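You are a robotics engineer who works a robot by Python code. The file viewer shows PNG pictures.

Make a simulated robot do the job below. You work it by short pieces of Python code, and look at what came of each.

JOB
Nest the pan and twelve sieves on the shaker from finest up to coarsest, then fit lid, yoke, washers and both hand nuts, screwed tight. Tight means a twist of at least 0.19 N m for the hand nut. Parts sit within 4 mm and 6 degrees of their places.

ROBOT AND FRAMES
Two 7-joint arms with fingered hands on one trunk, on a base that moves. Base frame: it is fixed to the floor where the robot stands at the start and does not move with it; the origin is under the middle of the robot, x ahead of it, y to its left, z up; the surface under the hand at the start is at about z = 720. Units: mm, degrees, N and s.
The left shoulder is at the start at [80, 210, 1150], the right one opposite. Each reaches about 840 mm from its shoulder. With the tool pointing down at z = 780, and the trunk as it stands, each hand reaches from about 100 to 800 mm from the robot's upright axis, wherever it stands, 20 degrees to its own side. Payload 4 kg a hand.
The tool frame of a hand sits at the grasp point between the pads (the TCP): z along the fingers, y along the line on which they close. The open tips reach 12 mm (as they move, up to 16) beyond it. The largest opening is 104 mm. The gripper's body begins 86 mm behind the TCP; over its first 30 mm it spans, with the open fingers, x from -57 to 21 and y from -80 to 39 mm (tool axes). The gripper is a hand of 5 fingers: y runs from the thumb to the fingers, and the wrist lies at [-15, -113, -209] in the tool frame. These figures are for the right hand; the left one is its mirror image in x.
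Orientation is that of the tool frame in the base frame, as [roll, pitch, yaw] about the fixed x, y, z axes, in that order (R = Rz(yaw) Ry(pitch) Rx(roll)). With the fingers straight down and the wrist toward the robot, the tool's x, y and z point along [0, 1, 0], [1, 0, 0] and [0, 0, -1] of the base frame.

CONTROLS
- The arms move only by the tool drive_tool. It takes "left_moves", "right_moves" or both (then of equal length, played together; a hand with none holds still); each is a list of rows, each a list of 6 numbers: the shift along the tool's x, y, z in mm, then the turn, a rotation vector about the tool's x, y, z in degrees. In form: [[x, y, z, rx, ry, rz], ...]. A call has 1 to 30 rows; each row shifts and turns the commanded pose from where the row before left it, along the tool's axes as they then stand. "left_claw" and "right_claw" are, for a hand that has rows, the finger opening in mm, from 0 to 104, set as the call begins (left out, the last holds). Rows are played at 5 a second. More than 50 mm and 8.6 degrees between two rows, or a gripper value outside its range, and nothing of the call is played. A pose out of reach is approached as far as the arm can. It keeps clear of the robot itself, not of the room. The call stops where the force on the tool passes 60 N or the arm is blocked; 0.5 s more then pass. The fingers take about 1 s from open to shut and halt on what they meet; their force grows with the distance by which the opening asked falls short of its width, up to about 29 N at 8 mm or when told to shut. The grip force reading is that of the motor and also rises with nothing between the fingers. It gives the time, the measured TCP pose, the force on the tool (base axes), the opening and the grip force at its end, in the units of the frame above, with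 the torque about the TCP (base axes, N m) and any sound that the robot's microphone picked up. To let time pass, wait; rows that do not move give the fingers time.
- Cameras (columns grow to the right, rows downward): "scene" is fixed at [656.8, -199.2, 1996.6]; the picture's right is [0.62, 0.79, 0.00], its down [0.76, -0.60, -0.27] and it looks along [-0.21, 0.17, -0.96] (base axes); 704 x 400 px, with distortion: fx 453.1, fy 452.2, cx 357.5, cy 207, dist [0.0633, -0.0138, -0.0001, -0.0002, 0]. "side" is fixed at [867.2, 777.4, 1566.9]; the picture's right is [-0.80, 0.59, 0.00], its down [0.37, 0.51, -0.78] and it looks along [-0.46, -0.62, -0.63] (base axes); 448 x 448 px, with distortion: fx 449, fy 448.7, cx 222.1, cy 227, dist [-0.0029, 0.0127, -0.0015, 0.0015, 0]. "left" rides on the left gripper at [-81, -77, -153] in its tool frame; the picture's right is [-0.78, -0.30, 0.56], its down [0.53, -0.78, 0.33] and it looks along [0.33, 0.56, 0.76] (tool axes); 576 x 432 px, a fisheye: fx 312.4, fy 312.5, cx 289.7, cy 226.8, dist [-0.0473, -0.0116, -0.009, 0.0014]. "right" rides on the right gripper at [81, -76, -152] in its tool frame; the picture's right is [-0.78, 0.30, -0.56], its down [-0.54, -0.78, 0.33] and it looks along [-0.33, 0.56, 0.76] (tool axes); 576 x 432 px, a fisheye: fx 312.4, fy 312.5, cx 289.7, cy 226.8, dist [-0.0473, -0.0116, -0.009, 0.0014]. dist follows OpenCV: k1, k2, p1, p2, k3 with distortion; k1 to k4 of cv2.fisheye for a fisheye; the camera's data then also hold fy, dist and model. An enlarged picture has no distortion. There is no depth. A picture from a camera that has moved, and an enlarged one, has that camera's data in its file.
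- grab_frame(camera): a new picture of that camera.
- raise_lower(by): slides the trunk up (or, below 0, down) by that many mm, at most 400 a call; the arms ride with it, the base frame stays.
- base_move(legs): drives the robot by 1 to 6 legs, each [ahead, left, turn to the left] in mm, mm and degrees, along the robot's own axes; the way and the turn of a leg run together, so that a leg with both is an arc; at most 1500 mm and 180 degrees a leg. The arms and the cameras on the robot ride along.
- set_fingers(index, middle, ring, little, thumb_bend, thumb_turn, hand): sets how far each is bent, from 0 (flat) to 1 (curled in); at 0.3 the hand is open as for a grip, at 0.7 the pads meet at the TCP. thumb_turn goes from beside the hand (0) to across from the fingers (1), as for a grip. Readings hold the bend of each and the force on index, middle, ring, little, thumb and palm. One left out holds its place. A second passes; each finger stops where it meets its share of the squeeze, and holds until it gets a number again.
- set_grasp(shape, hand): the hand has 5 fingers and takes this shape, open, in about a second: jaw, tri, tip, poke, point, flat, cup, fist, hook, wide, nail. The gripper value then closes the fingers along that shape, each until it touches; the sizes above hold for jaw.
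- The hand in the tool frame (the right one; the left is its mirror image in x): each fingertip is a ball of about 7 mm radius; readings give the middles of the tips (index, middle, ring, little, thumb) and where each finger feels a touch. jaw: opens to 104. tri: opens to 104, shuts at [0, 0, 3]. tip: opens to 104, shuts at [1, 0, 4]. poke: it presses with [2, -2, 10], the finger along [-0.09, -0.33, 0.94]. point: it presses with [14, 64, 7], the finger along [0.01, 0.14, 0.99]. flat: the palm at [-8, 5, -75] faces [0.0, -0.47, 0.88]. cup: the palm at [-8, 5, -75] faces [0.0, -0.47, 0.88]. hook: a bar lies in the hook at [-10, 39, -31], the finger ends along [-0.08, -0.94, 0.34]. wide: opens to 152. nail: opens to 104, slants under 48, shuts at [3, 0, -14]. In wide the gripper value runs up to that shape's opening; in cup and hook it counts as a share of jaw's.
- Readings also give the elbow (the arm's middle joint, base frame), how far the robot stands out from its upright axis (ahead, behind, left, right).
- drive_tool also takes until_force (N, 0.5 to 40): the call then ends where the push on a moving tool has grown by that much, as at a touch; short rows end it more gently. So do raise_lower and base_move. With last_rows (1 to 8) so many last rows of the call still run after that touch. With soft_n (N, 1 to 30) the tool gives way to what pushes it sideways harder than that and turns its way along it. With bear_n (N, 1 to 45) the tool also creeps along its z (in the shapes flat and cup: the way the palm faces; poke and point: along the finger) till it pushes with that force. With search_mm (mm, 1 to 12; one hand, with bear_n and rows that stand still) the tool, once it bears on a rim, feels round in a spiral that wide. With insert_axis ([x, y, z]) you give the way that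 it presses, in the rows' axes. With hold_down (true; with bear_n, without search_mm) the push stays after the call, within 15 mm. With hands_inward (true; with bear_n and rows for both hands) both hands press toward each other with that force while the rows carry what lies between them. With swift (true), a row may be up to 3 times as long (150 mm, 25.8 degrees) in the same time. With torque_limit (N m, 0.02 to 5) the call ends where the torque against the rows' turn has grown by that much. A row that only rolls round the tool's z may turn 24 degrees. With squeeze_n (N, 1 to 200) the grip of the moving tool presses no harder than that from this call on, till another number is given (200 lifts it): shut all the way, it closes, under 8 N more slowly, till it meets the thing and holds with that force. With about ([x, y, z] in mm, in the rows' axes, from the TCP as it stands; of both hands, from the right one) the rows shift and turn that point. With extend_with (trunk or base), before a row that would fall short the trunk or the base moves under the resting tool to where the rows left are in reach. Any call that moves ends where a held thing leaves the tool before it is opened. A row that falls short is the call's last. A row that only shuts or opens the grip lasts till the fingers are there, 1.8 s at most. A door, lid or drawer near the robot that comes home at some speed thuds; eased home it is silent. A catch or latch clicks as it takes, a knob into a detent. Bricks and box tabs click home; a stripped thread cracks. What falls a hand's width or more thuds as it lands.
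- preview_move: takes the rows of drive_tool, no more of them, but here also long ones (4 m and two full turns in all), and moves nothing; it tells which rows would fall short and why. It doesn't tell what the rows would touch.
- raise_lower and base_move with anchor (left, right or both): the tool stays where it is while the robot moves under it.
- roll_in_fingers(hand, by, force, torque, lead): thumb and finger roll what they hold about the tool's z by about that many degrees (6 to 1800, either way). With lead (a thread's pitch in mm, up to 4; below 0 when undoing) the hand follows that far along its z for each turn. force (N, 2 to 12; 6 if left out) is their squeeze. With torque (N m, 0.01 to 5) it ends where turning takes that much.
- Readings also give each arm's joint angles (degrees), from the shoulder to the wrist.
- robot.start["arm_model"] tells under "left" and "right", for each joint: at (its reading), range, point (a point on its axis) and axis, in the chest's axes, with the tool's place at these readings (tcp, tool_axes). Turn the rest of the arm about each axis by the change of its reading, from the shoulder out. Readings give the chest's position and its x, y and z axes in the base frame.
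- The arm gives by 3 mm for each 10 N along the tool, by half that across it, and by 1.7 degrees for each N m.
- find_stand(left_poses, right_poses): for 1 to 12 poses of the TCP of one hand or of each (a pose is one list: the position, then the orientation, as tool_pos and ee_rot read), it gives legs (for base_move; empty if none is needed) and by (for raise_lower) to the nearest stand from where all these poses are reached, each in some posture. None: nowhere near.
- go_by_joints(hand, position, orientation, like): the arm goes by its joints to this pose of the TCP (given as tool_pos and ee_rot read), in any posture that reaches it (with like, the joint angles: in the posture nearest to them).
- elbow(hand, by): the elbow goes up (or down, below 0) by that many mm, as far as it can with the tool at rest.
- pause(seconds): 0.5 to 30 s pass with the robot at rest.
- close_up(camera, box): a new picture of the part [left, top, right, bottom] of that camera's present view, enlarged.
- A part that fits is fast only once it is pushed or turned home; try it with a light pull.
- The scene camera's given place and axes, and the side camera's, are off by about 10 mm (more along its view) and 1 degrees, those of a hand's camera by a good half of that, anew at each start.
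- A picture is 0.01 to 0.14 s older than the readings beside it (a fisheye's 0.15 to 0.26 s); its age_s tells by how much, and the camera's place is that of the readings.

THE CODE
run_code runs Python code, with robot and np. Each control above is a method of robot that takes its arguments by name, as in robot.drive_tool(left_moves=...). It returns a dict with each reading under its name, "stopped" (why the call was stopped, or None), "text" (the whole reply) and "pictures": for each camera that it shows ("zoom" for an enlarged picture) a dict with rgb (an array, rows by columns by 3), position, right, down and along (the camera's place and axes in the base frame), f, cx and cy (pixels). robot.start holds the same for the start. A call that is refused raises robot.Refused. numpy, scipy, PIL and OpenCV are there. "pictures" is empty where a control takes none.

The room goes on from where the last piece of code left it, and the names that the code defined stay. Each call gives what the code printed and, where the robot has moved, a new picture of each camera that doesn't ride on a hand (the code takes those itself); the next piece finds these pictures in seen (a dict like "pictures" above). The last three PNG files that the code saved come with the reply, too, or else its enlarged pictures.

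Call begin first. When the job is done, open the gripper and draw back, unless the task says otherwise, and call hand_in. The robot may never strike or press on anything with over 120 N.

Request:
begin()

```text
The code runs in /workdir/runs/start0.
time: 0.0
left_tool_pos: [491.1, 353.5, 1152.7]
left_ee_rot: [-179.9, 0.1, 90.1]
left_contact_force: [0.2, 0.3, -0.3]
left_torque: [0.01, -0.01, 0.01]
left_gripper_width: 103.6
left_grip_force: 0.1
left_shape: jaw
left_bend: [0.3, 0.3, 0.3, 0.3, 0.3, 0.97]
left_finger forces: [0.1, 0.0, 0.0, 0.0, 0.1, 0.0]
left_fingertips: [[-5.9, 58.3, 3.2], [11.6, 59.5, 4.6], [28.0, 60.8, 0.1], [42.6, 57.7, -19.6], [-0.7, -59.0, 2.3]]
left_joint angles: [52.0, 83.6, -28.7, 89.6, 59.4, -115.4, 13.6]
left_elbow: [257.0, 449.9, 1098.1]
right_tool_pos: [496.4, -442.7, 1152.8]
right_ee_rot: [-179.9, -0.1, 89.8]
right_contact_force: [0.3, 0.0, 0.9]
right_torque: [0.0, -0.06, 0.0]
right_gripper_width: 103.6
right_grip_force: 0.1
right_shape: jaw
right_bend: [0.3, 0.3, 0.3, 0.3, 0.3, 0.97]
right_finger forces: [0.0, 0.1, 0.1, 0.1, 0.0, 0.0]
right_fingertips: [[6.2, 58.0, 3.4], [-11.0, 59.1, 4.0], [-28.7, 59.4, 0.5], [-43.1, 57.3, -18.9], [0.9, -58.9, 1.7]]
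right_joint angles: [70.8, 93.7, -46.6, 77.3, 80.0, -96.1, 4.0]
right_elbow: [164.9, -497.9, 1155.1]
trunk travel left (down, up): [-525.0, 315.0]
robot x, y, heading: [0.0, -1.5, 0.1]
stands out: [572.0, 270.0, 520.0, 556.0]
chest position: [5.0, -0.1, 1149.7]
chest axes: [[1.0, 0.0, -0.0024], [0.0, 1.0, 0.0003], [0.0024, -0.0003, 1.0]]
at 0 s; pictures: scene, side
```

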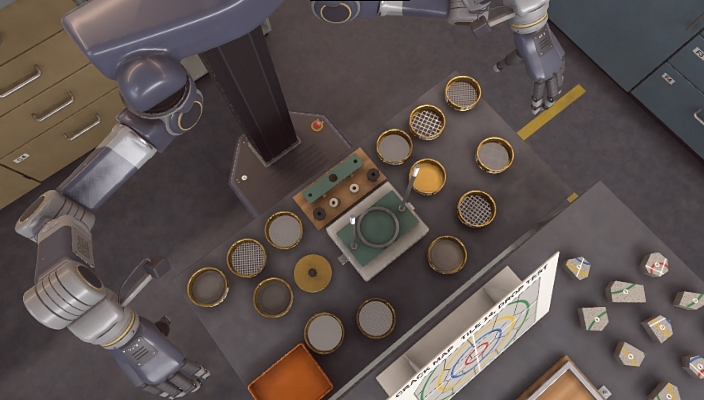

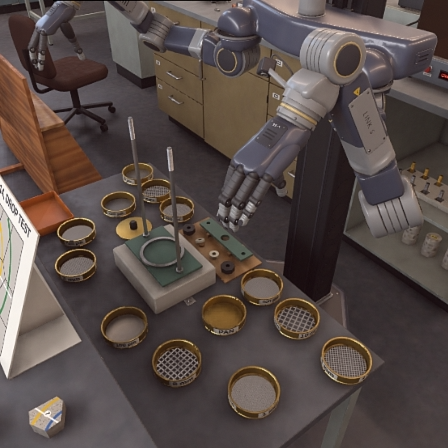

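```python
from PIL import Image
import cv2, json
print(robot.start.keys())
print(robot.start['arm_model'])
def save(p,name,scale=1):
    im=Image.fromarray(p['rgb'] if isinstance(p,dict) else p)
    if scale!=1: im=im.resize((int(im.width*scale),int(im.height*scale)),Image.LANCZOS)
    im.save(name)
r=robot.close_up(camera='scene',box=[280,130,450,290]); print(r['text']); z=r['pictures']['zoom']; print({k:v for k,v in z.items() if k!='rgb'}, z['rgb'].shape); save(z,'a.png')
r=robot.close_up(camera='side',box=[90,100,280,320]); save(r['pictures']['zoom'],'b.png')
r=robot.close_up(camera='side',box=[90,250,390,430]); save(r['pictures']['zoom'],'c.png')
```

```text
dict_keys(['stopped', 'text', 'time', 'left_tool_pos', 'left_ee_rot', 'left_contact_force', 'left_torque', 'left_gripper_width', 'left_grip_force', 'left_shape', 'left_bend', 'left_finger forces', 'left_fingertips', 'left_joint angles', 'left_elbow', 'right_tool_pos', 'right_ee_rot', 'right_contact_force', 'right_torque', 'right_gripper_width', 'right_grip_force', 'right_shape', 'right_bend', 'right_finger forces', 'right_fingertips', 'right_joint angles', 'right_elbow', 'trunk travel left (down, up)', 'robot x, y, heading', 'stands out', 'chest position', 'chest axes', 'pictures', 'arm_model'])
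{'left': {'at': [52.03, 83.63, -28.67, 89.59, 59.4, -115.36, 13.62], 'range': [[-107.0, 107.0], [-66.0, 124.0], [-147.0, 147.0], [2.0, 147.0], [-164.0, 164.0], [-115.0, 115.0], [-172.0, 172.0]], 'point': [[77.0, 210.3, 70.2], [77.2, 210.3, 0.2], [132.3, 280.8, -9.6], [252.0, 449.7, -50.1], [282.1, 413.6, 35.9], [371.9, 370.2, 213.9], [414.2, 370.2, 158.2]], 'axis': [[-0.0024, 0.0003, 1.0], [0.7884, -0.6152, 0.0021], [-0.6117, -0.7835, 0.1096], [0.6602, -0.5819, -0.475], [-0.4403, 0.2126, -0.8723], [-0.1877, -0.9719, -0.1421], [-0.6048, 0.0004, 0.7964]], 'slides': [False, False, False, False, False, False, False], 'tcp': [486.2, 355.1, 5.1], 'tool_axes': [[0.0001, 1.0, -0.0004], [1.0, -0.0001, 0.0038], [0.0038, -0.0004, -1.0]]}, 'right': {'at': [70.8, 93.73, -46.64, 77.32, 79.96, -96.12, 3.99], 'range': [[-107.0, 107.0], [-66.0, 124.0], [-147.0, 147.0], [2.0, 147.0], [-164.0, 164.0], [-115.0, 115.0], [-172.0, 172.0]], 'point': [[77.0, -209.7, 70.3], [77.2, -209.7, 0.3], [106.7, -294.5, 6.3], [162.2, -498.0, 6.5], [228.4, -471.9, 73.9], [376.5, -458.1, 213.5], [418.8, -458.1, 157.8]], 'axis': [[0.0024, -0.0003, -1.0], [-0.9444, -0.3289, -0.0022], [0.328, -0.9424, 0.0662], [-0.6658, -0.1809, 0.7239], [0.7258, 0.0678, 0.6845], [0.0543, -0.9977, 0.0413], [0.6044, -0.0001, -0.7966]], 'slides': [False, False, False, False, False, False, False], 'tcp': [490.7, -443.0, 4.7], 'tool_axes': [[0.0012, 1.0, 0.0008], [1.0, -0.0012, 0.0033], [0.0033, 0.0008, -1.0]]}}
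2.48 times; it has an f, cx and cy of its own
{'position': array([ 656.8, -199.2, 1996.6]), 'right': array([0.6195, 0.785 , 0.    ]), 'down': array([ 0.7565, -0.597 , -0.267 ]), 'along': array([-0.2096,  0.1654, -0.9637]), 'f': 1123.8, 'cx': 333.3, 'cy': 190.9, 'age_s': 0.039} (397, 704, 3)
at 0 s; pictures: a.png, b.png, c.png
```

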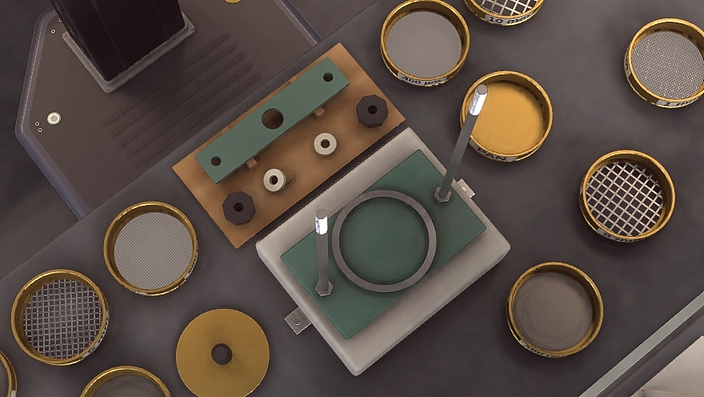

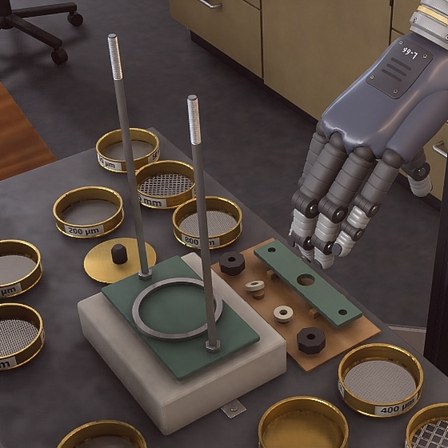

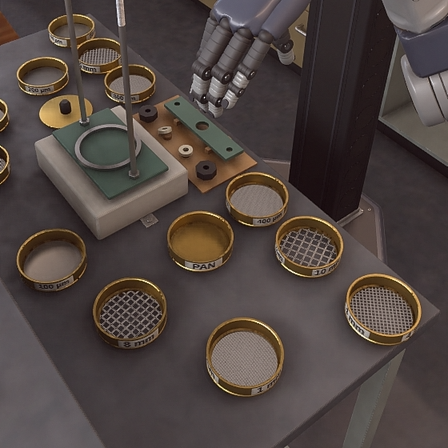

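```python
side_px={'L1':(262,287),'L2':(297,318),'L3':(346,360),'PAN':(224,314),'L4':(254,392),'L5':(177,362),'L6':(124,327),
 'R1':(177,208),'R2':(156,190),'R3':(137,173),'R4':(118,203),'R5':(76,232),'R6':(75,265)}
ims=[]
for k,(u,v) in side_px.items():
    h=36
    r=robot.close_up(camera='side',box=[u-h,v-h,u+h,v+h]); im=r['pictures']['zoom']['rgb'].copy()
    cv2.putText(im,k,(5,25),cv2.FONT_HERSHEY_SIMPLEX,0.9,(255,255,0),2)
    ims.append(im)
print(ims[0].shape)
def mosaic(ims,n):
    ims=list(ims)
    while len(ims)%n: ims.append(np.zeros_like(ims[0]))
    return np.vstack([np.hstack(ims[i:i+n]) for i in range(0,len(ims),n)])
save(mosaic(ims[:7],3),'a.png'); save(mosaic(ims[7:],3),'b.png')
```

```text
(448, 448, 3)
at 0 s; pictures: a.png, b.png
```

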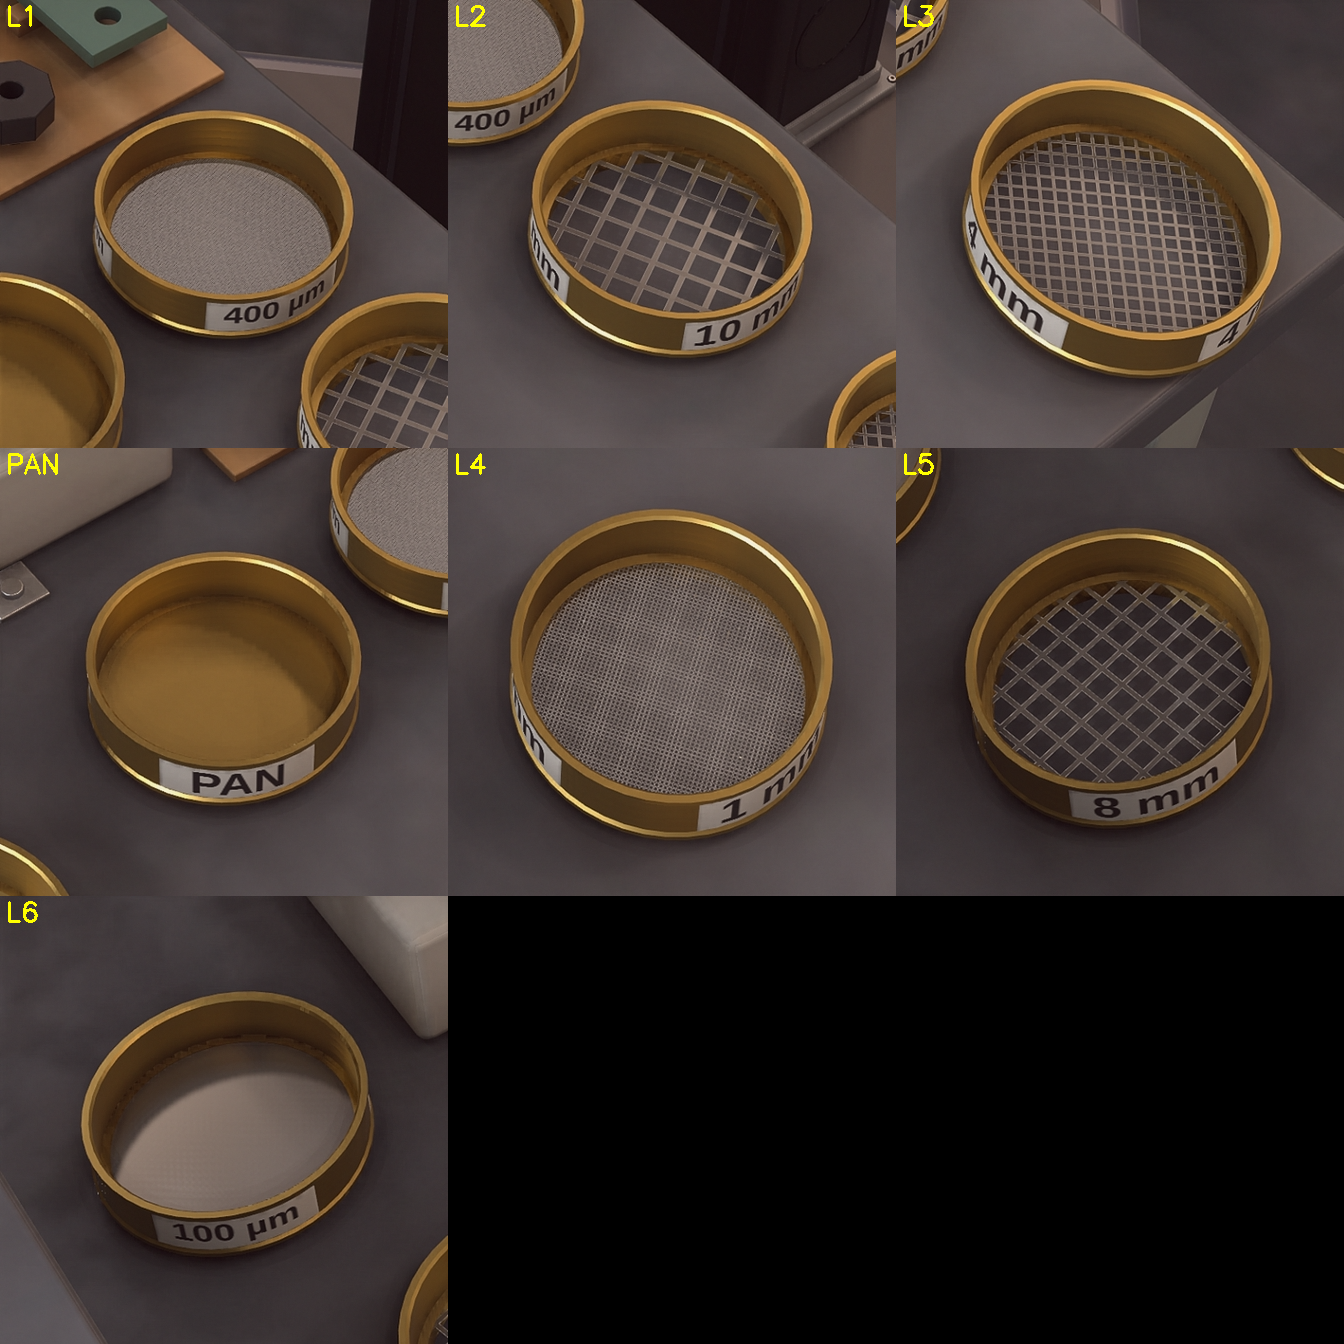

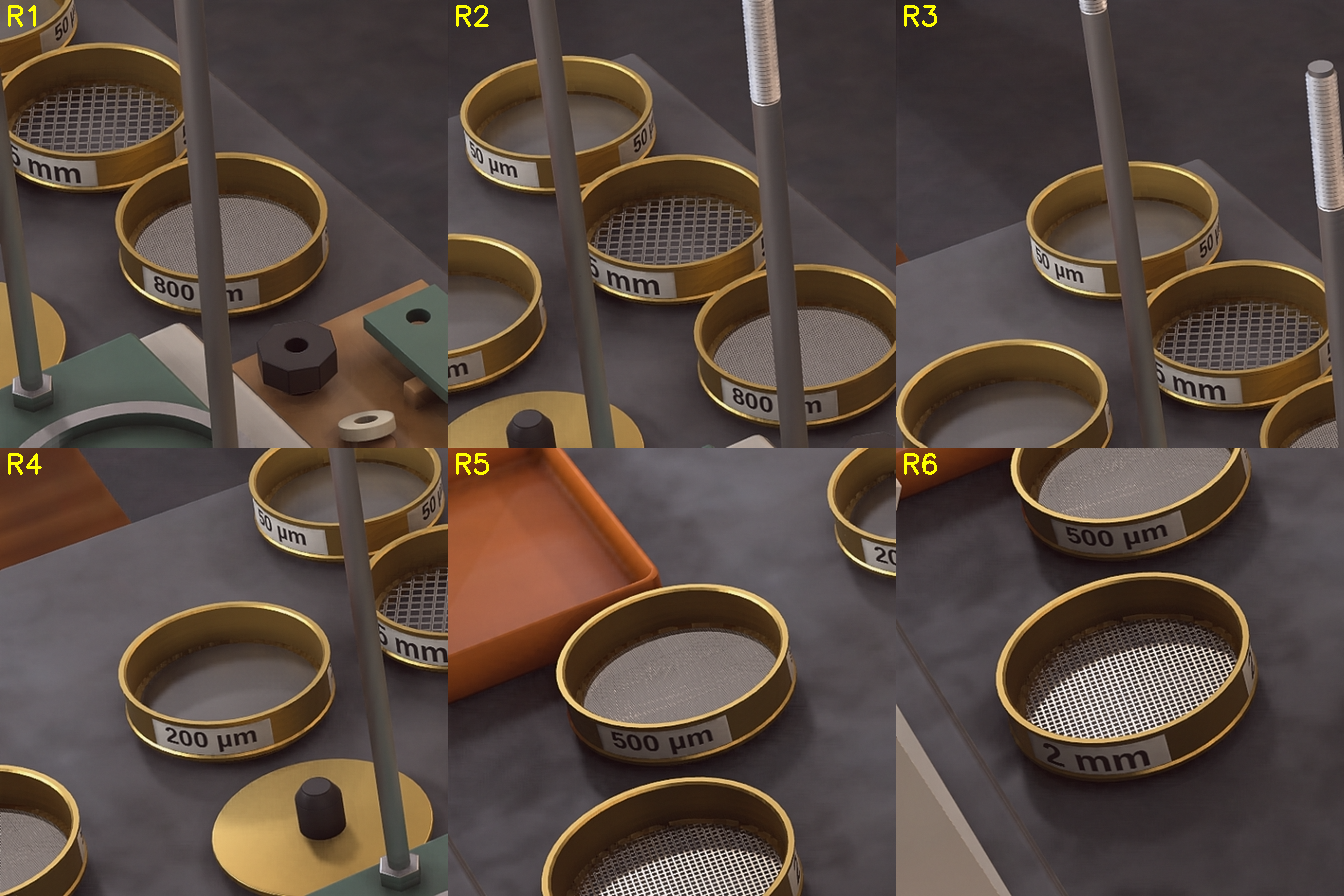

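```python
r=robot.close_up(camera='side',box=[175,208,265,288]); a=r['pictures']['zoom']['rgb']
r=robot.close_up(camera='side',box=[125,215,215,305]); b=r['pictures']['zoom']['rgb']
r=robot.close_up(camera='side',box=[110,105,190,185]); c=r['pictures']['zoom']['rgb']
save(np.hstack([a,b,c]),'a.png')
r=robot.close_up(camera='scene',box=[285,145,395,230]); save(r['pictures']['zoom'],'b.png',1.5)
l=robot.grab_frame(camera='left'); rr=robot.grab_frame(camera='right')
print(l['text']); print({k:v for k,v in l['pictures']['left'].items() if k!='rgb'})
print({k:v for k,v in robot.start['pictures']['scene'].items() if k!='rgb'})
save(np.hstack([l['pictures']['left']['rgb'],rr['pictures']['right']['rgb']]),'c.png',1.3)
```

```text
taken
{'position': array([ 414.4,  272.3, 1306.3]), 'right': array([-0.2978, -0.7752, -0.5572]), 'down': array([-0.7766,  0.5361, -0.3309]), 'along': array([ 0.5552,  0.3342, -0.7616]), 'f': 312.4, 'cx': 289.7, 'cy': 226.8, 'fy': 312.5, 'dist': array([-0.0473, -0.0116, -0.009 ,  0.0014]), 'model': 'fisheye', 'age_s': 0.171}
{'position': array([ 656.8, -199.2, 1996.6]), 'right': array([0.6195, 0.785 , 0.    ]), 'down': array([ 0.7565, -0.597 , -0.267 ]), 'along': array([-0.2096,  0.1654, -0.9637]), 'f': 453.1, 'cx': 357.5, 'cy': 207.0, 'fy': 452.2, 'dist': array([ 0.0633, -0.0138, -0.0001, -0.0002,  0.    ]), 'model': 'radial', 'age_s': 0.039}
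at 0 s; pictures: a.png, b.png, c.png
```

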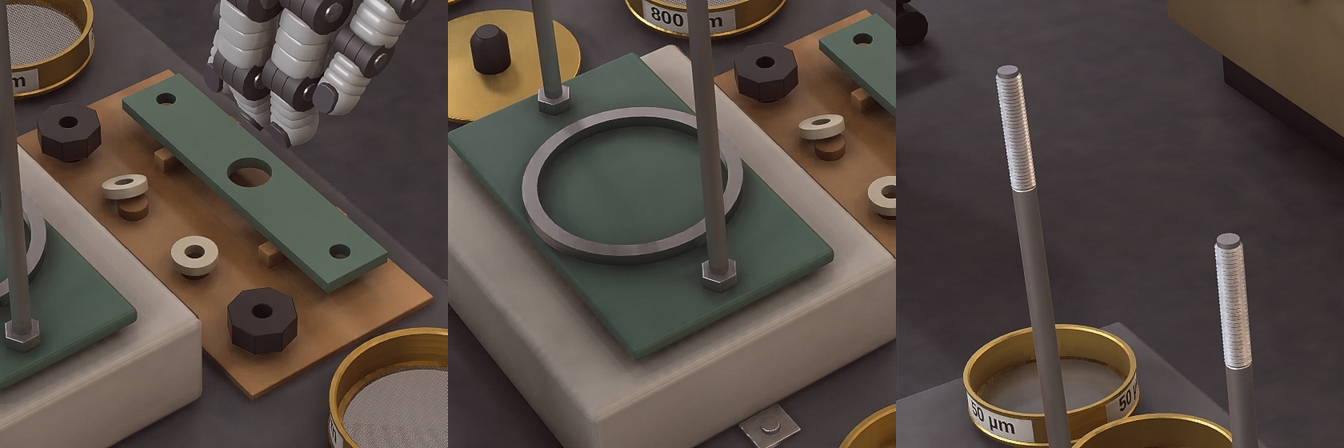

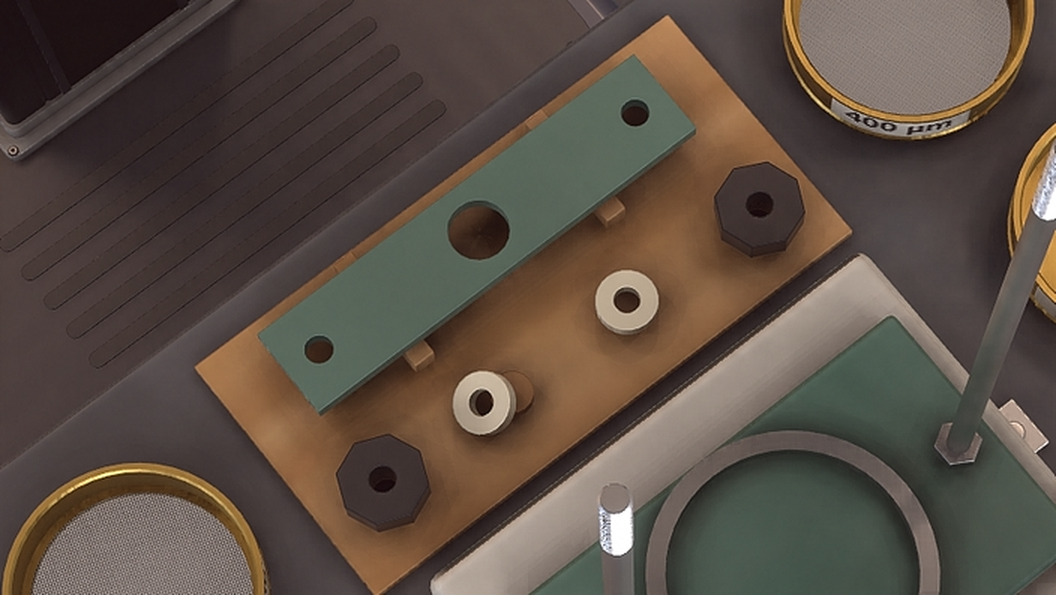

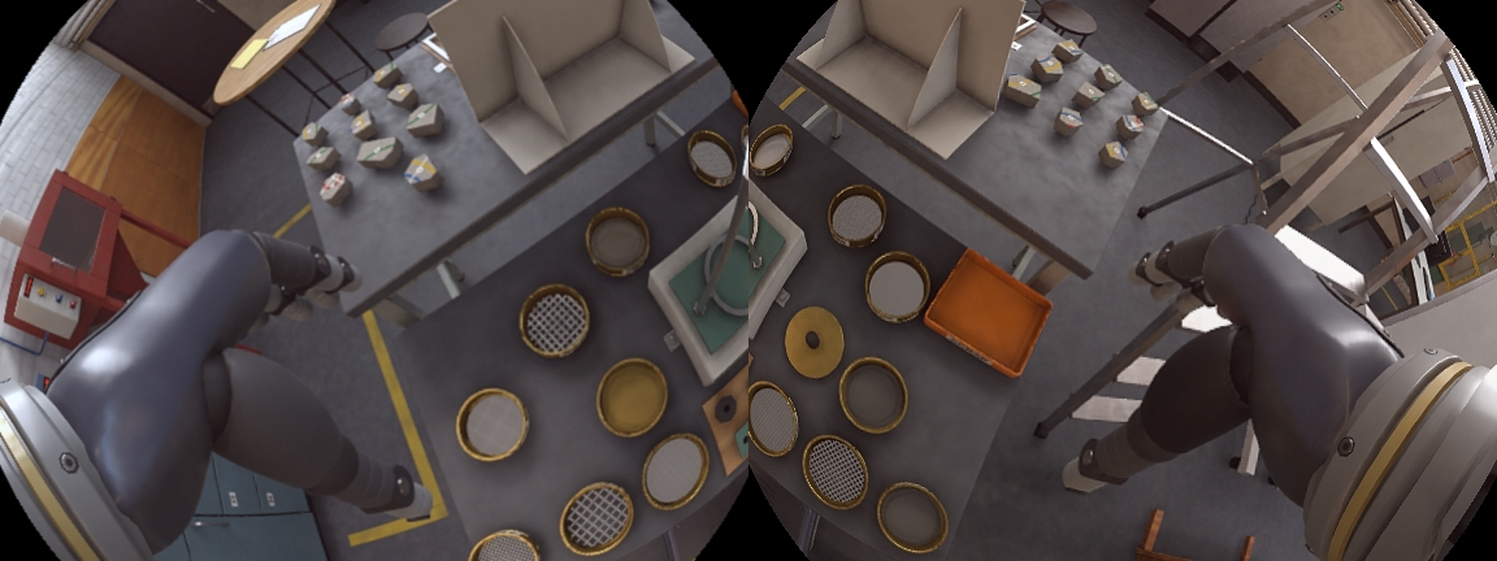

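```python
r=robot.pause(seconds=1.0); print(r['time'])
r=robot.close_up(camera='side',box=[180,222,230,272]); a=r['pictures']['zoom']['rgb']
save(a,'a.png',2)
r=robot.close_up(camera='scene',box=[305,175,385,225]); save(r['pictures']['zoom'],'b.png',1.5)
```

```text
1.0
at 1 s; pictures: scene, side, a.png, b.png
```

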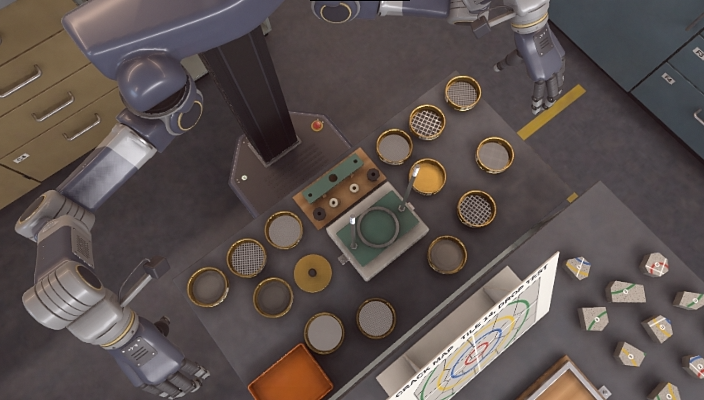

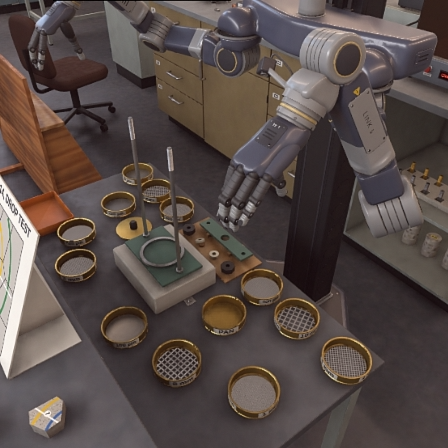

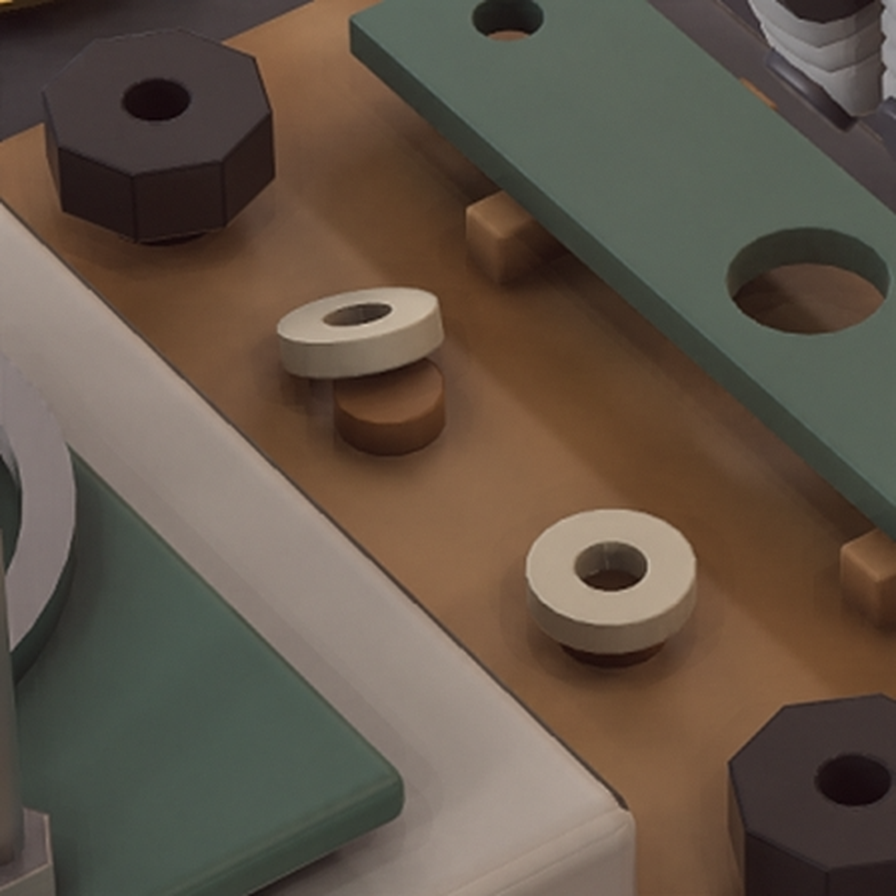

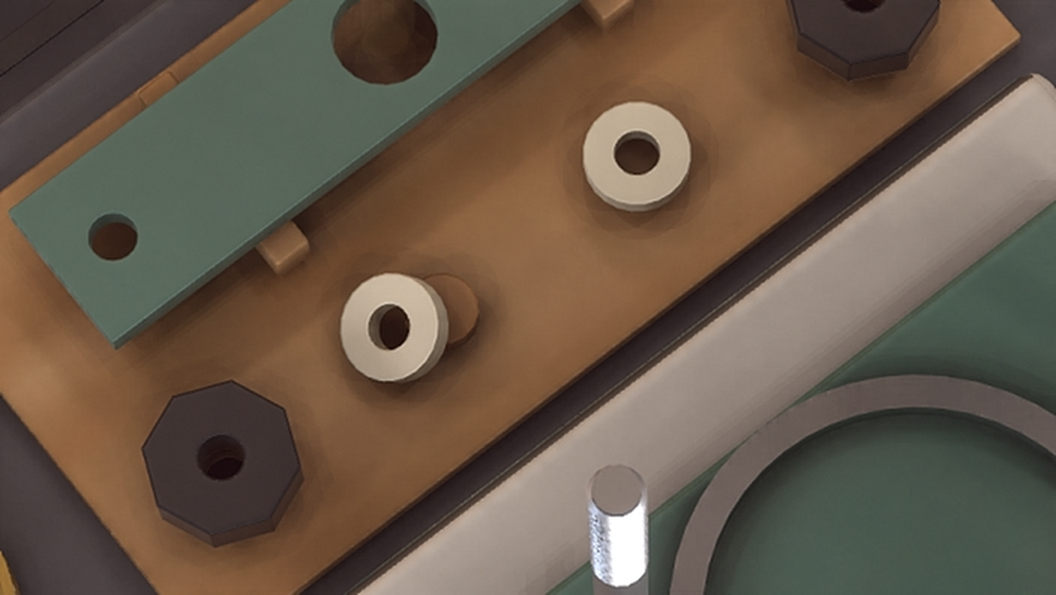

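```python
from scipy.spatial.transform import Rotation as Rot
from scipy.optimize import least_squares
np.set_printoptions(precision=2,suppress=True,linewidth=150)
def camR(p):
    M=np.array([p['right'],p['down'],p['along']],float).T
    U,S,Vt=np.linalg.svd(M); return U@Vt
def Kmat(p): return np.array([[p['f'],0,p['cx']],[0,p.get('fy',p['f']),p['cy']],[0,0,1.]])
def norm_pts(p,uv):
    uv=np.array(uv,float).reshape(-1,1,2)
    m=p.get('model')
    if m=='fisheye': n=cv2.fisheye.undistortPoints(uv,Kmat(p),np.array(p['dist'],float).reshape(4,1))
    elif m=='radial': n=cv2.undistortPoints(uv,Kmat(p),np.array(p['dist'],float))
    else: n=cv2.undistortPoints(uv,Kmat(p),None)
    return n.reshape(-1,2)
def rays(p,uv):
    n=norm_pts(p,uv); d=np.c_[n,np.ones(len(n))]@camR(p).T
    return d/np.linalg.norm(d,axis=1,keepdims=True)
def proj(p,P):
    P=np.array(P,float).reshape(-1,3); c=(P-p['position'])@camR(p)
    m=p.get('model'); K=Kmat(p)
    if m=='fisheye':
        r=np.hypot(c[:,0],c[:,1]); th=np.arctan2(r,c[:,2]); k=p['dist']
        td=th*(1+k[0]*th**2+k[1]*th**4+k[2]*th**6+k[3]*th**8); s=td/np.maximum(r,1e-9)
        x,y=c[:,0]*s,c[:,1]*s
    else:
        x,y=c[:,0]/c[:,2],c[:,1]/c[:,2]
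        if m=='radial':
            k1,k2,p1,p2,k3=p['dist']; r2=x*x+y*y; f=1+k1*r2+k2*r2**2+k3*r2**3
            x,y=x*f+2*p1*x*y+p2*(r2+2*x*x), y*f+p1*(r2+2*y*y)+2*p2*x*y
    return np.c_[K[0,0]*x+K[0,2],K[1,1]*y+K[1,2]]
def onz(p,uv,z):
    d=rays(p,uv); o=np.array(p['position']); t=(z-o[2])/d[:,2]
    return (o+d*t[:,None]).squeeze()
def tri(obs):
    A=np.zeros((3,3)); b=np.zeros(3); L=[]
    for p,uv in obs:
        d=rays(p,uv)[0]; o=np.array(p['position']); M=np.eye(3)-np.outer(d,d); A+=M; b+=M@o; L.append((M,o))
    X=np.linalg.solve(A,b); return X,np.array([np.linalg.norm(M@(X-o)) for M,o in L])
sc=seen['scene']; sd=seen['side']
scene_px={'L1':(394.5,146),'L2':(427,121),'L3':(463,92),'PAN':(428,176),'L4':(495,154),'L5':(477,208),'L6':(447.5,254),
 'R1':(283,229.5),'R2':(246,257.5),'R3':(207.5,286),'R4':(273,297),'R5':(323.5,332),'R6':(376,317)}
side_rim={'L1':(262,284),'L2':(297,315),'L3':(347,357.5),'PAN':(224,311),'L4':(254,389),'L5':(177,359.5),'L6':(124,324),
 'R1':(177,206),'R2':(156,188),'R3':(137,171),'R4':(118,201),'R5':(76,229.5),'R6':(75,262)}
for k in scene_px:
    print(k,*tri([(sc,scene_px[k]),(sd,side_rim[k])]))
print('rodR top',*tri([(sc,(352.5,217)),(sd,(131,118))]))
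print('rodL top',*tri([(sc,(417.5,169)),(sd,(170,148))]))
print('rodR bot',*tri([(sc,(354,246)),(sd,(146,234))]))
print('rodL bot',*tri([(sc,(402,208)),(sd,(179.5,269))]))
print('ring',*tri([(sc,(378,227)),(sd,(162,251.5))]))
```

```text
L1 [315.84 212.16 752.49] [9.23 9.23]
L2 [315.43 337.52 755.1 ] [10.09 10.09]
L3 [310.11 484.22 754.69] [10.39 10.39]
PAN [447.62 228.35 756.24] [7.76 7.76]
L4 [517.82 424.43 756.01] [8.95 8.95]
L5 [605.93 275.08 755.34] [7.61 7.61]
L6 [653.16 123.54 754.57] [7.22 7.22]
R1 [ 314.97 -192.43  752.11] [6.86 6.86]
R2 [ 316.14 -318.1   750.34] [7.19 7.19]
R3 [ 317.76 -441.99  753.24] [8.02 8.02]
R4 [ 449.58 -321.38  753.1 ] [6.62 6.62]
R5 [ 606.86 -269.82  749.45] [7.66 7.66]
R6 [ 663.   -137.12  754.17] [7.61 7.61]
rodR top [ 482.79  -72.73 1133.85] [3.78 3.78]
rodL top [ 484.5    92.1  1134.24] [2.94 2.94]
rodR bot [483.29 -70.91 805.71] [6.69 6.69]
rodL bot [482.76  95.46 808.29] [7.49 7.49]
ring [482.8   11.92 803.96] [7.3 7.3]
at 1 s; pictures: none, as the robot has not moved
```

```python
import time
S={}
def upd(r):
    for k,v in r.items():
        if k not in('pictures',): S[k]=v
    return r
upd(robot.pause(seconds=0.5))
def Rrpy(e): return Rot.from_euler('xyz',e,degrees=True).as_matrix()
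def pose(h): return np.array(S[h+'_tool_pos'],float), Rrpy(S[h+'_ee_rot'])
R0=np.array([[0,1,0],[1,0,0],[0,0,-1.]]).T
def Rz(a): return Rot.from_euler('z',a,degrees=True).as_matrix()
def Ry(a): return Rot.from_euler('y',a,degrees=True).as_matrix()
def Rx(a): return Rot.from_euler('x',a,degrees=True).as_matrix()
def mkrows(p0,Ra,p1,Rb,step=35,astep=6,nmin=1):
    p0=np.array(p0,float);p1=np.array(p1,float)
    rv=Rot.from_matrix(Ra.T@Rb).as_rotvec(degrees=True)
    n=max(nmin,int(np.ceil(np.linalg.norm(p1-p0)/step)),int(np.ceil(np.linalg.norm(rv)/astep)))
    rows=[];Rc=Ra.copy()
    for i in range(n):
        rows.append([float(x) for x in np.r_[Rc.T@((p1-p0)/n),rv/n]]); Rc=Rc@Rot.from_rotvec(rv/n,degrees=True).as_matrix()
    return rows
def st(h):
    return f"{h} t={S['time']} pos={S[h+'_tool_pos']} rot={S[h+'_ee_rot']} F={S[h+'_contact_force']} T={S[h+'_torque']} w={S[h+'_gripper_width']} gf={S[h+'_grip_force']} ff={S[h+'_finger forces']} stop={S['stopped']}"
def drive(h,rows,claw=None,**kw):
    a={h+'_moves':rows}
    if claw is not None: a[h+'_claw']=claw
    return upd(robot.drive_tool(**a,**kw))
def path_rows(h,wps,step=35,astep=6):
    p,R=pose(h); rows=[]
    for w in wps:
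        q,Q=(w if isinstance(w,tuple) and len(w)==2 else (w,None))
        if Q is None: Q=R
        rows+=mkrows(p,R,q,Q,step,astep); p,R=np.array(q,float),Q
    return rows
def prev(h,wps):
    rows=path_rows(h,wps,step=150,astep=25)
    r=robot.preview_move(**{h+'_moves':rows}); return r['text']
print(prev('left',[([400,300,1050],R0),([330,300,950],R0)]))
print(prev('right',[([400,-330,1050],R0),([330,-300,950],R0)]))
print(prev('right',[([330,-300,950],R0),([330,12,950],R0),([483,12,950],R0),([483,12,815],R0)]))
print(prev('left',[([330,300,950],R0),([330,12,950],R0),([483,12,950],R0),([483,12,815],R0)]))
```

```text
every row is in reach
left fingertips at the last pose, as now bent (base frame): [[387.0, 296.0, 947.0], [389.0, 313.0, 946.0], [390.0, 330.0, 950.0], [387.0, 345.0, 969.0], [270.0, 302.0, 948.0]]
every row is in reach
right fingertips at the last pose, as now bent (base frame): [[387.0, -295.0, 946.0], [388.0, -312.0, 945.0], [388.0, -329.0, 949.0], [386.0, -344.0, 968.0], [270.0, -301.0, 947.0]]
right hand would fall short: row 3, 4, 5, 6 (row 3: the arm would meet the robot's body; short by 54.0 mm and 0.0 degrees; another posture of the arm reaches the last pose; with extend_with the robot looks for a place from which the rows are in reach)
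right fingertips at the last pose, as now bent (base frame): [[539.0, 18.0, 811.0], [540.0, 1.0, 810.0], [540.0, -16.0, 814.0], [538.0, -31.0, 833.0], [422.0, 11.0, 812.0]]
left hand would fall short: row 3, 4, 5 (row 3: the arm would meet the robot's body; short by 92.0 mm and 0.0 degrees; another posture of the arm reaches the last pose; with extend_with the robot looks for a place from which the rows are in reach)
left fingertips at the last pose, as now bent (base frame): [[540.0, 8.0, 812.0], [541.0, 25.0, 811.0], [542.0, 42.0, 815.0], [539.0, 57.0, 834.0], [423.0, 14.0, 813.0]]
at 2 s; pictures: scene, side
```

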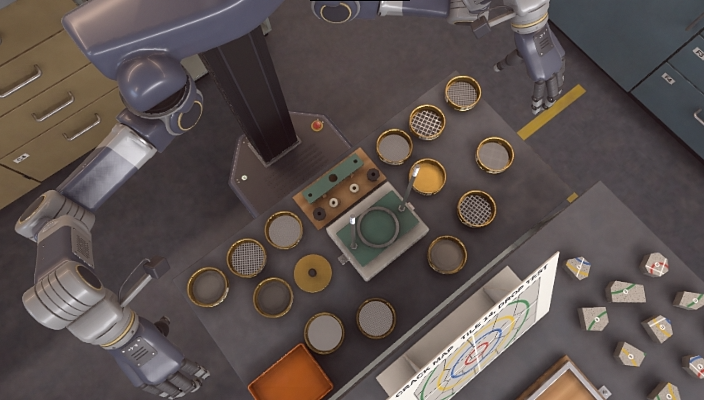

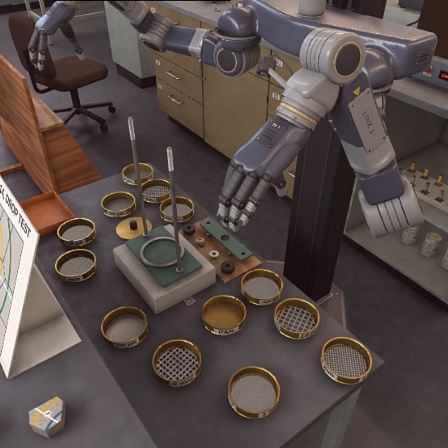

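```python
for h,s in(('right',-1),('left',1)):
    for yaw in (0,15,30):
        R=Rz(-s*yaw)@R0
        print(h,yaw,prev(h,[([480,s*300,1200],R),([483,12,1200],R),([483,12,1000],R),([483,12,815],R)]).split('\n')[0])
        print(h,yaw,'low',prev(h,[([400,s*300,1000],R),([380,s*100,1000],R),([380,12,1000],R),([483,12,1000],R),([483,12,815],R)]).split('\n')[0])
    R=R0
    print(robot.find_stand(**{h+'_poses':[[483,12,815,180,0,90],[483,12,1200,180,0,90],[315,s*200,740,180,0,90],[315,s*460,740,180,0,90],[660,s*130,740,180,0,90]]})['text'])
```

```text
right 0 every row is in reach
right 0 low every row is in reach
right 15 every row is in reach
right 15 low every row is in reach
right 30 every row is in reach
right 30 low every row is in reach
legs: [[75.0, 0.0, 0.0]]
by: 0.0
left 0 every row is in reach
left 0 low every row is in reach
left 15 every row is in reach
left 15 low every row is in reach
left 30 every row is in reach
left 30 low every row is in reach
legs: [[75.0, 0.0, 0.0]]
by: 0.0
at 2 s; pictures: scene, side
```

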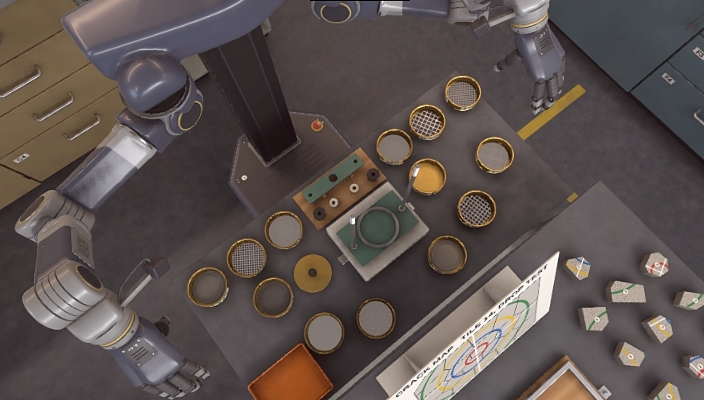

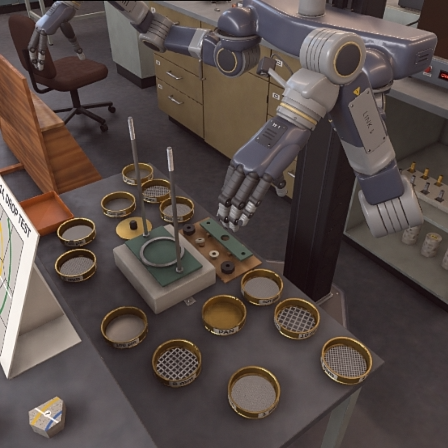

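```python
def goto(h,p,R=None,claw=None,step=35,astep=6,check=True,**kw):
    p0,Ra=pose(h)
    if R is None: R=Ra
    rows=mkrows(p0,Ra,p,R,step,astep)
    if check:
        t=robot.preview_move(**{h+'_moves':rows[:30]})['text']
        if not t.startswith('every row'): raise RuntimeError(t)
    r=None
    for i in range(0,len(rows),30):
        r=drive(h,rows[i:i+30],claw,**kw)
        if r['stopped']: print('STOPPED',r['stopped']); break
    return r
def frame(h):
    r=robot.grab_frame(camera=h); p=r['pictures'][h]; p['tool']=pose(h); p['hand']=h; return p
def zoom_at(h,fr,P,rad,minpx=48):
    # enlarged picture round a world point
    c=proj(fr,P)[0]; d=np.linalg.norm(np.array(P)-fr['position']); hh=max(fr['f']*rad/d,minpx/1.33/1)
    H,W=fr['rgb'].shape[:2]
    if not(0<c[0]<W and 0<c[1]<H): return None
    box=[c[0]-hh*W/H,c[1]-hh,c[0]+hh*W/H,c[1]+hh]
    box=[float(max(0,box[0])),float(max(0,box[1])),float(min(W,box[2])),float(min(H,box[3]))]
    z=robot.close_up(camera=h,box=box)['pictures']['zoom']; z['hand']=h; z['tool']=fr.get('tool'); return z
r=goto('left',[450,350,980],R0); print(r['text'])
fr=frame('left'); save(fr,'a.png',1.5)
z=zoom_at('left',fr,[447,222,752],70); print({k:v for k,v in z.items() if k!='rgb'}); save(z,'b.png',1.5)
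print({k:v for k,v in fr.items() if k!='rgb'})
```

```text
time: 3.8
left_tool_pos: [449.5, 351.5, 980.7]
left_ee_rot: [-179.9, 0.1, 90.1]
left_contact_force: [-0.1, 0.1, 0.3]
left_torque: [0.02, 0.01, 0.03]
left_gripper_width: 103.6
left_grip_force: 0.0
left_shape: jaw
left_bend: [0.3, 0.3, 0.3, 0.3, 0.3, 0.97]
left_finger forces: [0.0, 0.0, 0.0, 0.1, 0.0, 0.0]
left_fingertips: [[-5.9, 58.3, 3.2], [11.6, 59.5, 4.6], [28.0, 60.8, 0.1], [42.6, 57.7, -19.6], [-0.7, -59.0, 2.3]]
left_joint angles: [75.0, 59.7, -55.0, 112.4, 56.8, -95.1, 14.8]
left_elbow: [128.0, 457.3, 990.7]
right_tool_pos: [496.1, -442.9, 1152.8]
right_ee_rot: [-179.9, -0.1, 89.8]
right_contact_force: [-0.5, 0.3, -0.3]
right_torque: [0.06, -0.01, 0.01]
right_gripper_width: 103.6
right_grip_force: 0.1
right_shape: jaw
right_bend: [0.3, 0.3, 0.3, 0.3, 0.3, 0.97]
right_finger forces: [0.1, 0.0, 0.0, 0.0, 0.0, 0.0]
right_fingertips: [[6.2, 58.0, 3.4], [-11.0, 59.1, 4.0], [-28.7, 59.4, 0.5], [-43.1, 57.3, -18.9], [0.9, -58.9, 1.7]]
right_joint angles: [70.8, 93.6, -46.7, 77.3, 79.9, -96.1, 4.0]
right_elbow: [164.9, -497.9, 1155.1]
left joints allow a turn about the tool's z of: [140.0, -90.0]
trunk travel left (down, up): [-525.0, 315.0]
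robot x, y, heading: [0.0, -1.5, 0.1]
stands out: [572.0, 270.0, 530.0, 556.0]
chest position: [2.5, 0.4, 1151.4]
chest axes: [[1.0, 0.0, -0.0021], [0.0, 1.0, 0.0002], [0.0021, -0.0002, 1.0]]
{'position': array([ 374. ,  270.5, 1134.9]), 'right': array([-0.3 , -0.78, -0.56]), 'down': array([-0.78,  0.54, -0.33]), 'along': array([ 0.55,  0.33, -0.76]), 'f': 616.0, 'cx': -243.5, 'cy': 173.0, 'age_s': 0.169, 'hand': 'left', 'tool': (array([449.5, 351.5, 980.7]), array([[-0.,  1., -0.],
       [ 1.,  0., -0.],
       [-0., -0., -1.]]))}
{'position': array([ 374. ,  270.5, 1134.9]), 'right': array([-0.3 , -0.78, -0.56]), 'down': array([-0.78,  0.54, -0.33]), 'along': array([ 0.55,  0.33, -0.76]), 'f': 312.4, 'cx': 289.7, 'cy': 226.8, 'fy': 312.5, 'dist': array([-0.05, -0.01, -0.01,  0.  ]), 'model': 'fisheye', 'age_s': 0.169, 'tool': (array([449.5, 351.5, 980.7]), array([[-0.,  1., -0.],
       [ 1.,  0., -0.],
       [-0., -0., -1.]])), 'hand': 'left'}
at 4 s; pictures: scene, side, a.png, b.png
```

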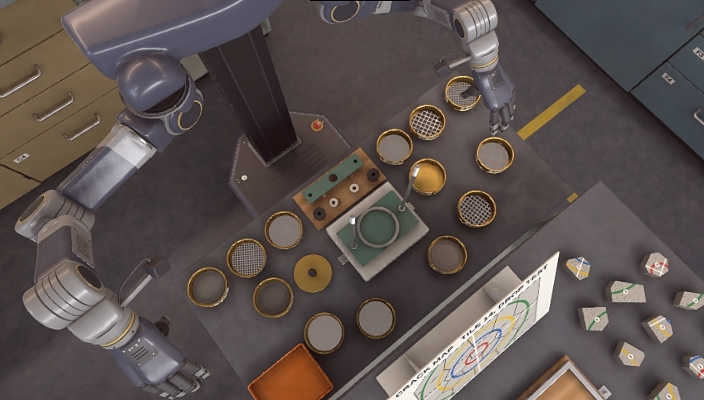

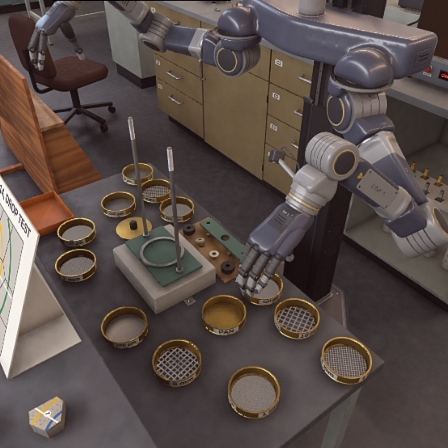

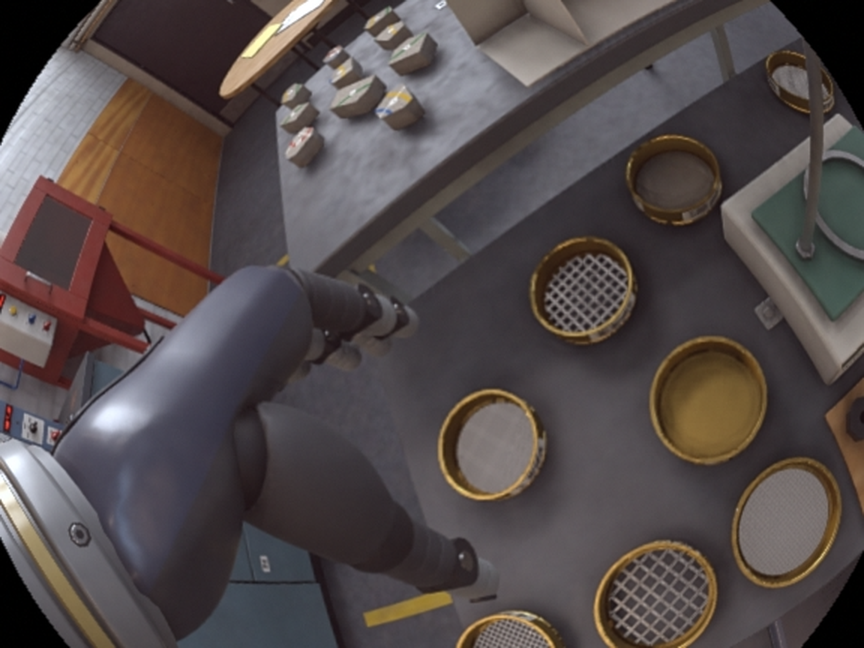

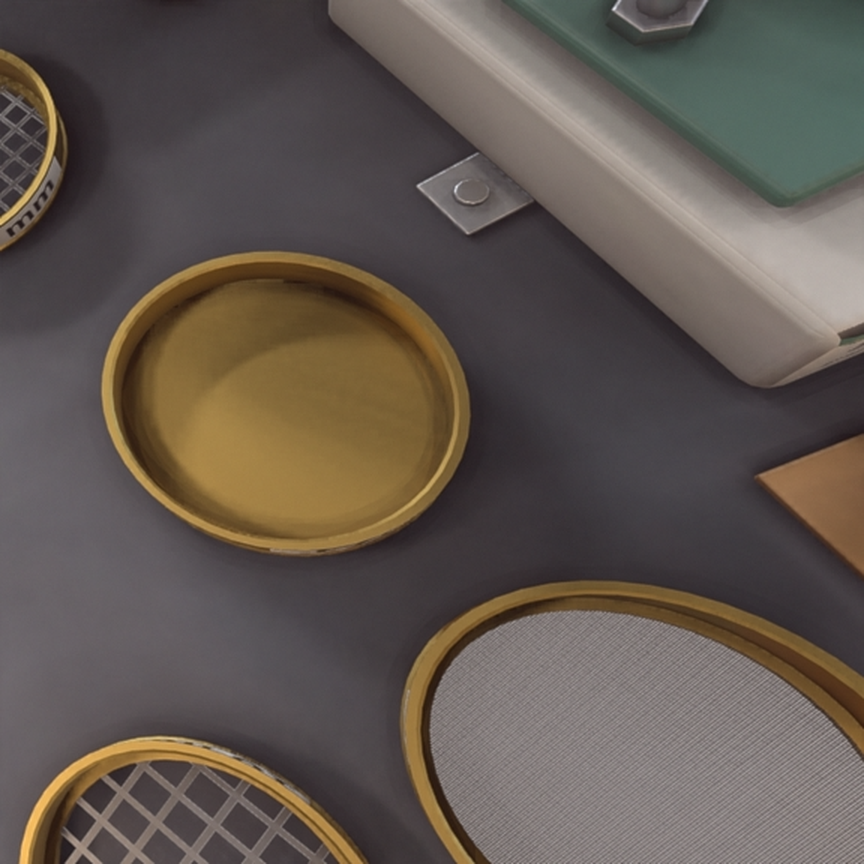

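```python
est={k:tri([(sc,scene_px[k]),(sd,side_rim[k])])[0] for k in scene_px}
for k in est: est[k][1]-=10; est[k][2]=750
views=[]
def take_view(h,names):
    upd(robot.pause(seconds=0.5))
    fr=frame(h); fr['z']={}
    for k in names:
        P=est[k]; c=(P-fr['position'])@camR(fr)
        ang=np.degrees(np.arccos(c[2]/np.linalg.norm(c)))
        if ang>48: continue
        uv=proj(fr,P)[0]
        if not(25<uv[0]<551 and 25<uv[1]<407): continue
        z=zoom_at(h,fr,P,58)
        if z is not None: fr['z'][k]=z
    views.append(fr); return fr
Ln=['L1','L2','L3','L4','L5','L6','PAN']; Rn=['R1','R2','R3','R4','R5','R6']
t0=time.time()
take_view('left',Ln)
for p,R in [([420,330,900],R0),([560,330,900],R0),([350,450,900],R0),([450,350,950],Rz(-40)@R0),([450,380,950],Rz(30)@R0),
            ([420,350,950],Ry(20)@R0),([450,350,950],Ry(-15)@R0),([450,330,930],Rx(-25)@R0),([450,400,950],Rx(20)@R0),([450,350,980],R0)]:
    try:
        goto('left',p,R); fr=take_view('left',Ln); print(st('left'),list(fr['z']))
    except RuntimeError as e: print('skip',p,str(e)[:200])
print(time.time()-t0)
save(mosaic([v['rgb'] for v in views],3),'a.png')
```

```text
left t=5.9 pos=[419.6, 330.9, 897.9] rot=[-179.9, 0.1, 90.1] F=[1.6, -0.4, 0.1] T=[-0.04, 0.01, 0.0] w=103.6 gf=0.1 ff=[0.0, 0.0, 0.0, 0.0, 0.0, 0.1] stop=None ['L2', 'L4', 'L5', 'L6', 'PAN']
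left t=7.8 pos=[561.8, 329.2, 901.4] rot=[179.8, -0.4, 90.0] F=[0.2, 0.8, 0.0] T=[0.03, 0.01, -0.01] w=103.6 gf=0.0 ff=[0.1, 0.0, 0.0, 0.1, 0.0, 0.0] stop=None ['L4', 'L5', 'L6']
left t=10.2 pos=[349.7, 451.1, 899.4] rot=[179.9, -0.1, 89.5] F=[0.8, 0.0, -0.3] T=[0.03, 0.03, 0.01] w=103.6 gf=0.1 ff=[0.1, 0.1, 0.0, 0.0, 0.0, 0.0] stop=None ['L2', 'L3', 'L4', 'L5', 'PAN']
left t=12.6 pos=[449.3, 351.2, 951.4] rot=[180.0, 0.3, 50.1] F=[0.0, 0.5, 0.4] T=[0.0, -0.01, 0.03] w=103.6 gf=0.1 ff=[0.1, 0.0, 0.0, 0.0, 0.0, 0.0] stop=None ['L1', 'L2', 'L4', 'L5', 'L6', 'PAN']
left t=15.8 pos=[451.4, 378.4, 949.0] rot=[179.5, 0.3, 119.9] F=[0.7, -1.1, -0.2] T=[0.03, 0.01, -0.02] w=103.6 gf=0.0 ff=[0.0, 0.0, 0.0, 0.0, 0.0, 0.0] stop=None ['L4', 'L5', 'PAN']
left t=18.0 pos=[418.3, 350.8, 951.4] rot=[-159.5, -0.3, 90.2] F=[-0.1, -0.9, -0.3] T=[0.04, -0.01, -0.01] w=103.6 gf=0.0 ff=[0.0, 0.1, 0.1, 0.0, 0.0, 0.1] stop=None ['L1', 'L2', 'L3', 'L4', 'L5', 'L6', 'PAN']
left t=20.1 pos=[451.4, 350.5, 948.7] rot=[164.9, 0.2, 90.1] F=[-0.6, 0.6, -0.5] T=[-0.01, 0.0, -0.02] w=103.6 gf=0.0 ff=[0.0, 0.0, 0.1, 0.1, 0.0, 0.0] stop=None ['L4', 'L5', 'L6', 'PAN']
left t=21.9 pos=[449.4, 328.5, 932.6] rot=[179.9, 25.1, 89.9] F=[-0.1, 0.0, 0.2] T=[0.0, 0.02, 0.02] w=103.6 gf=0.0 ff=[0.1, 0.0, 0.0, 0.0, 0.0, 0.0] stop=None ['L1', 'L4', 'L5', 'L6', 'PAN']
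left t=25.0 pos=[450.7, 400.8, 947.7] rot=[-179.8, -20.3, 90.0] F=[0.1, 0.1, 0.2] T=[0.01, 0.01, -0.01] w=103.6 gf=0.1 ff=[0.1, 0.0, 0.1, 0.1, 0.1, 0.0] stop=None ['L4', 'L5']
left t=26.7 pos=[448.1, 350.2, 981.1] rot=[179.8, 0.3, 90.1] F=[-0.6, -0.5, 0.2] T=[-0.01, 0.02, -0.02] w=103.6 gf=0.0 ff=[0.0, 0.1, 0.1, 0.0, 0.0, 0.1] stop=None ['L2', 'L4', 'L5', 'L6', 'PAN']
84.5763053894043
at 27 s; pictures: scene, side, a.png
```

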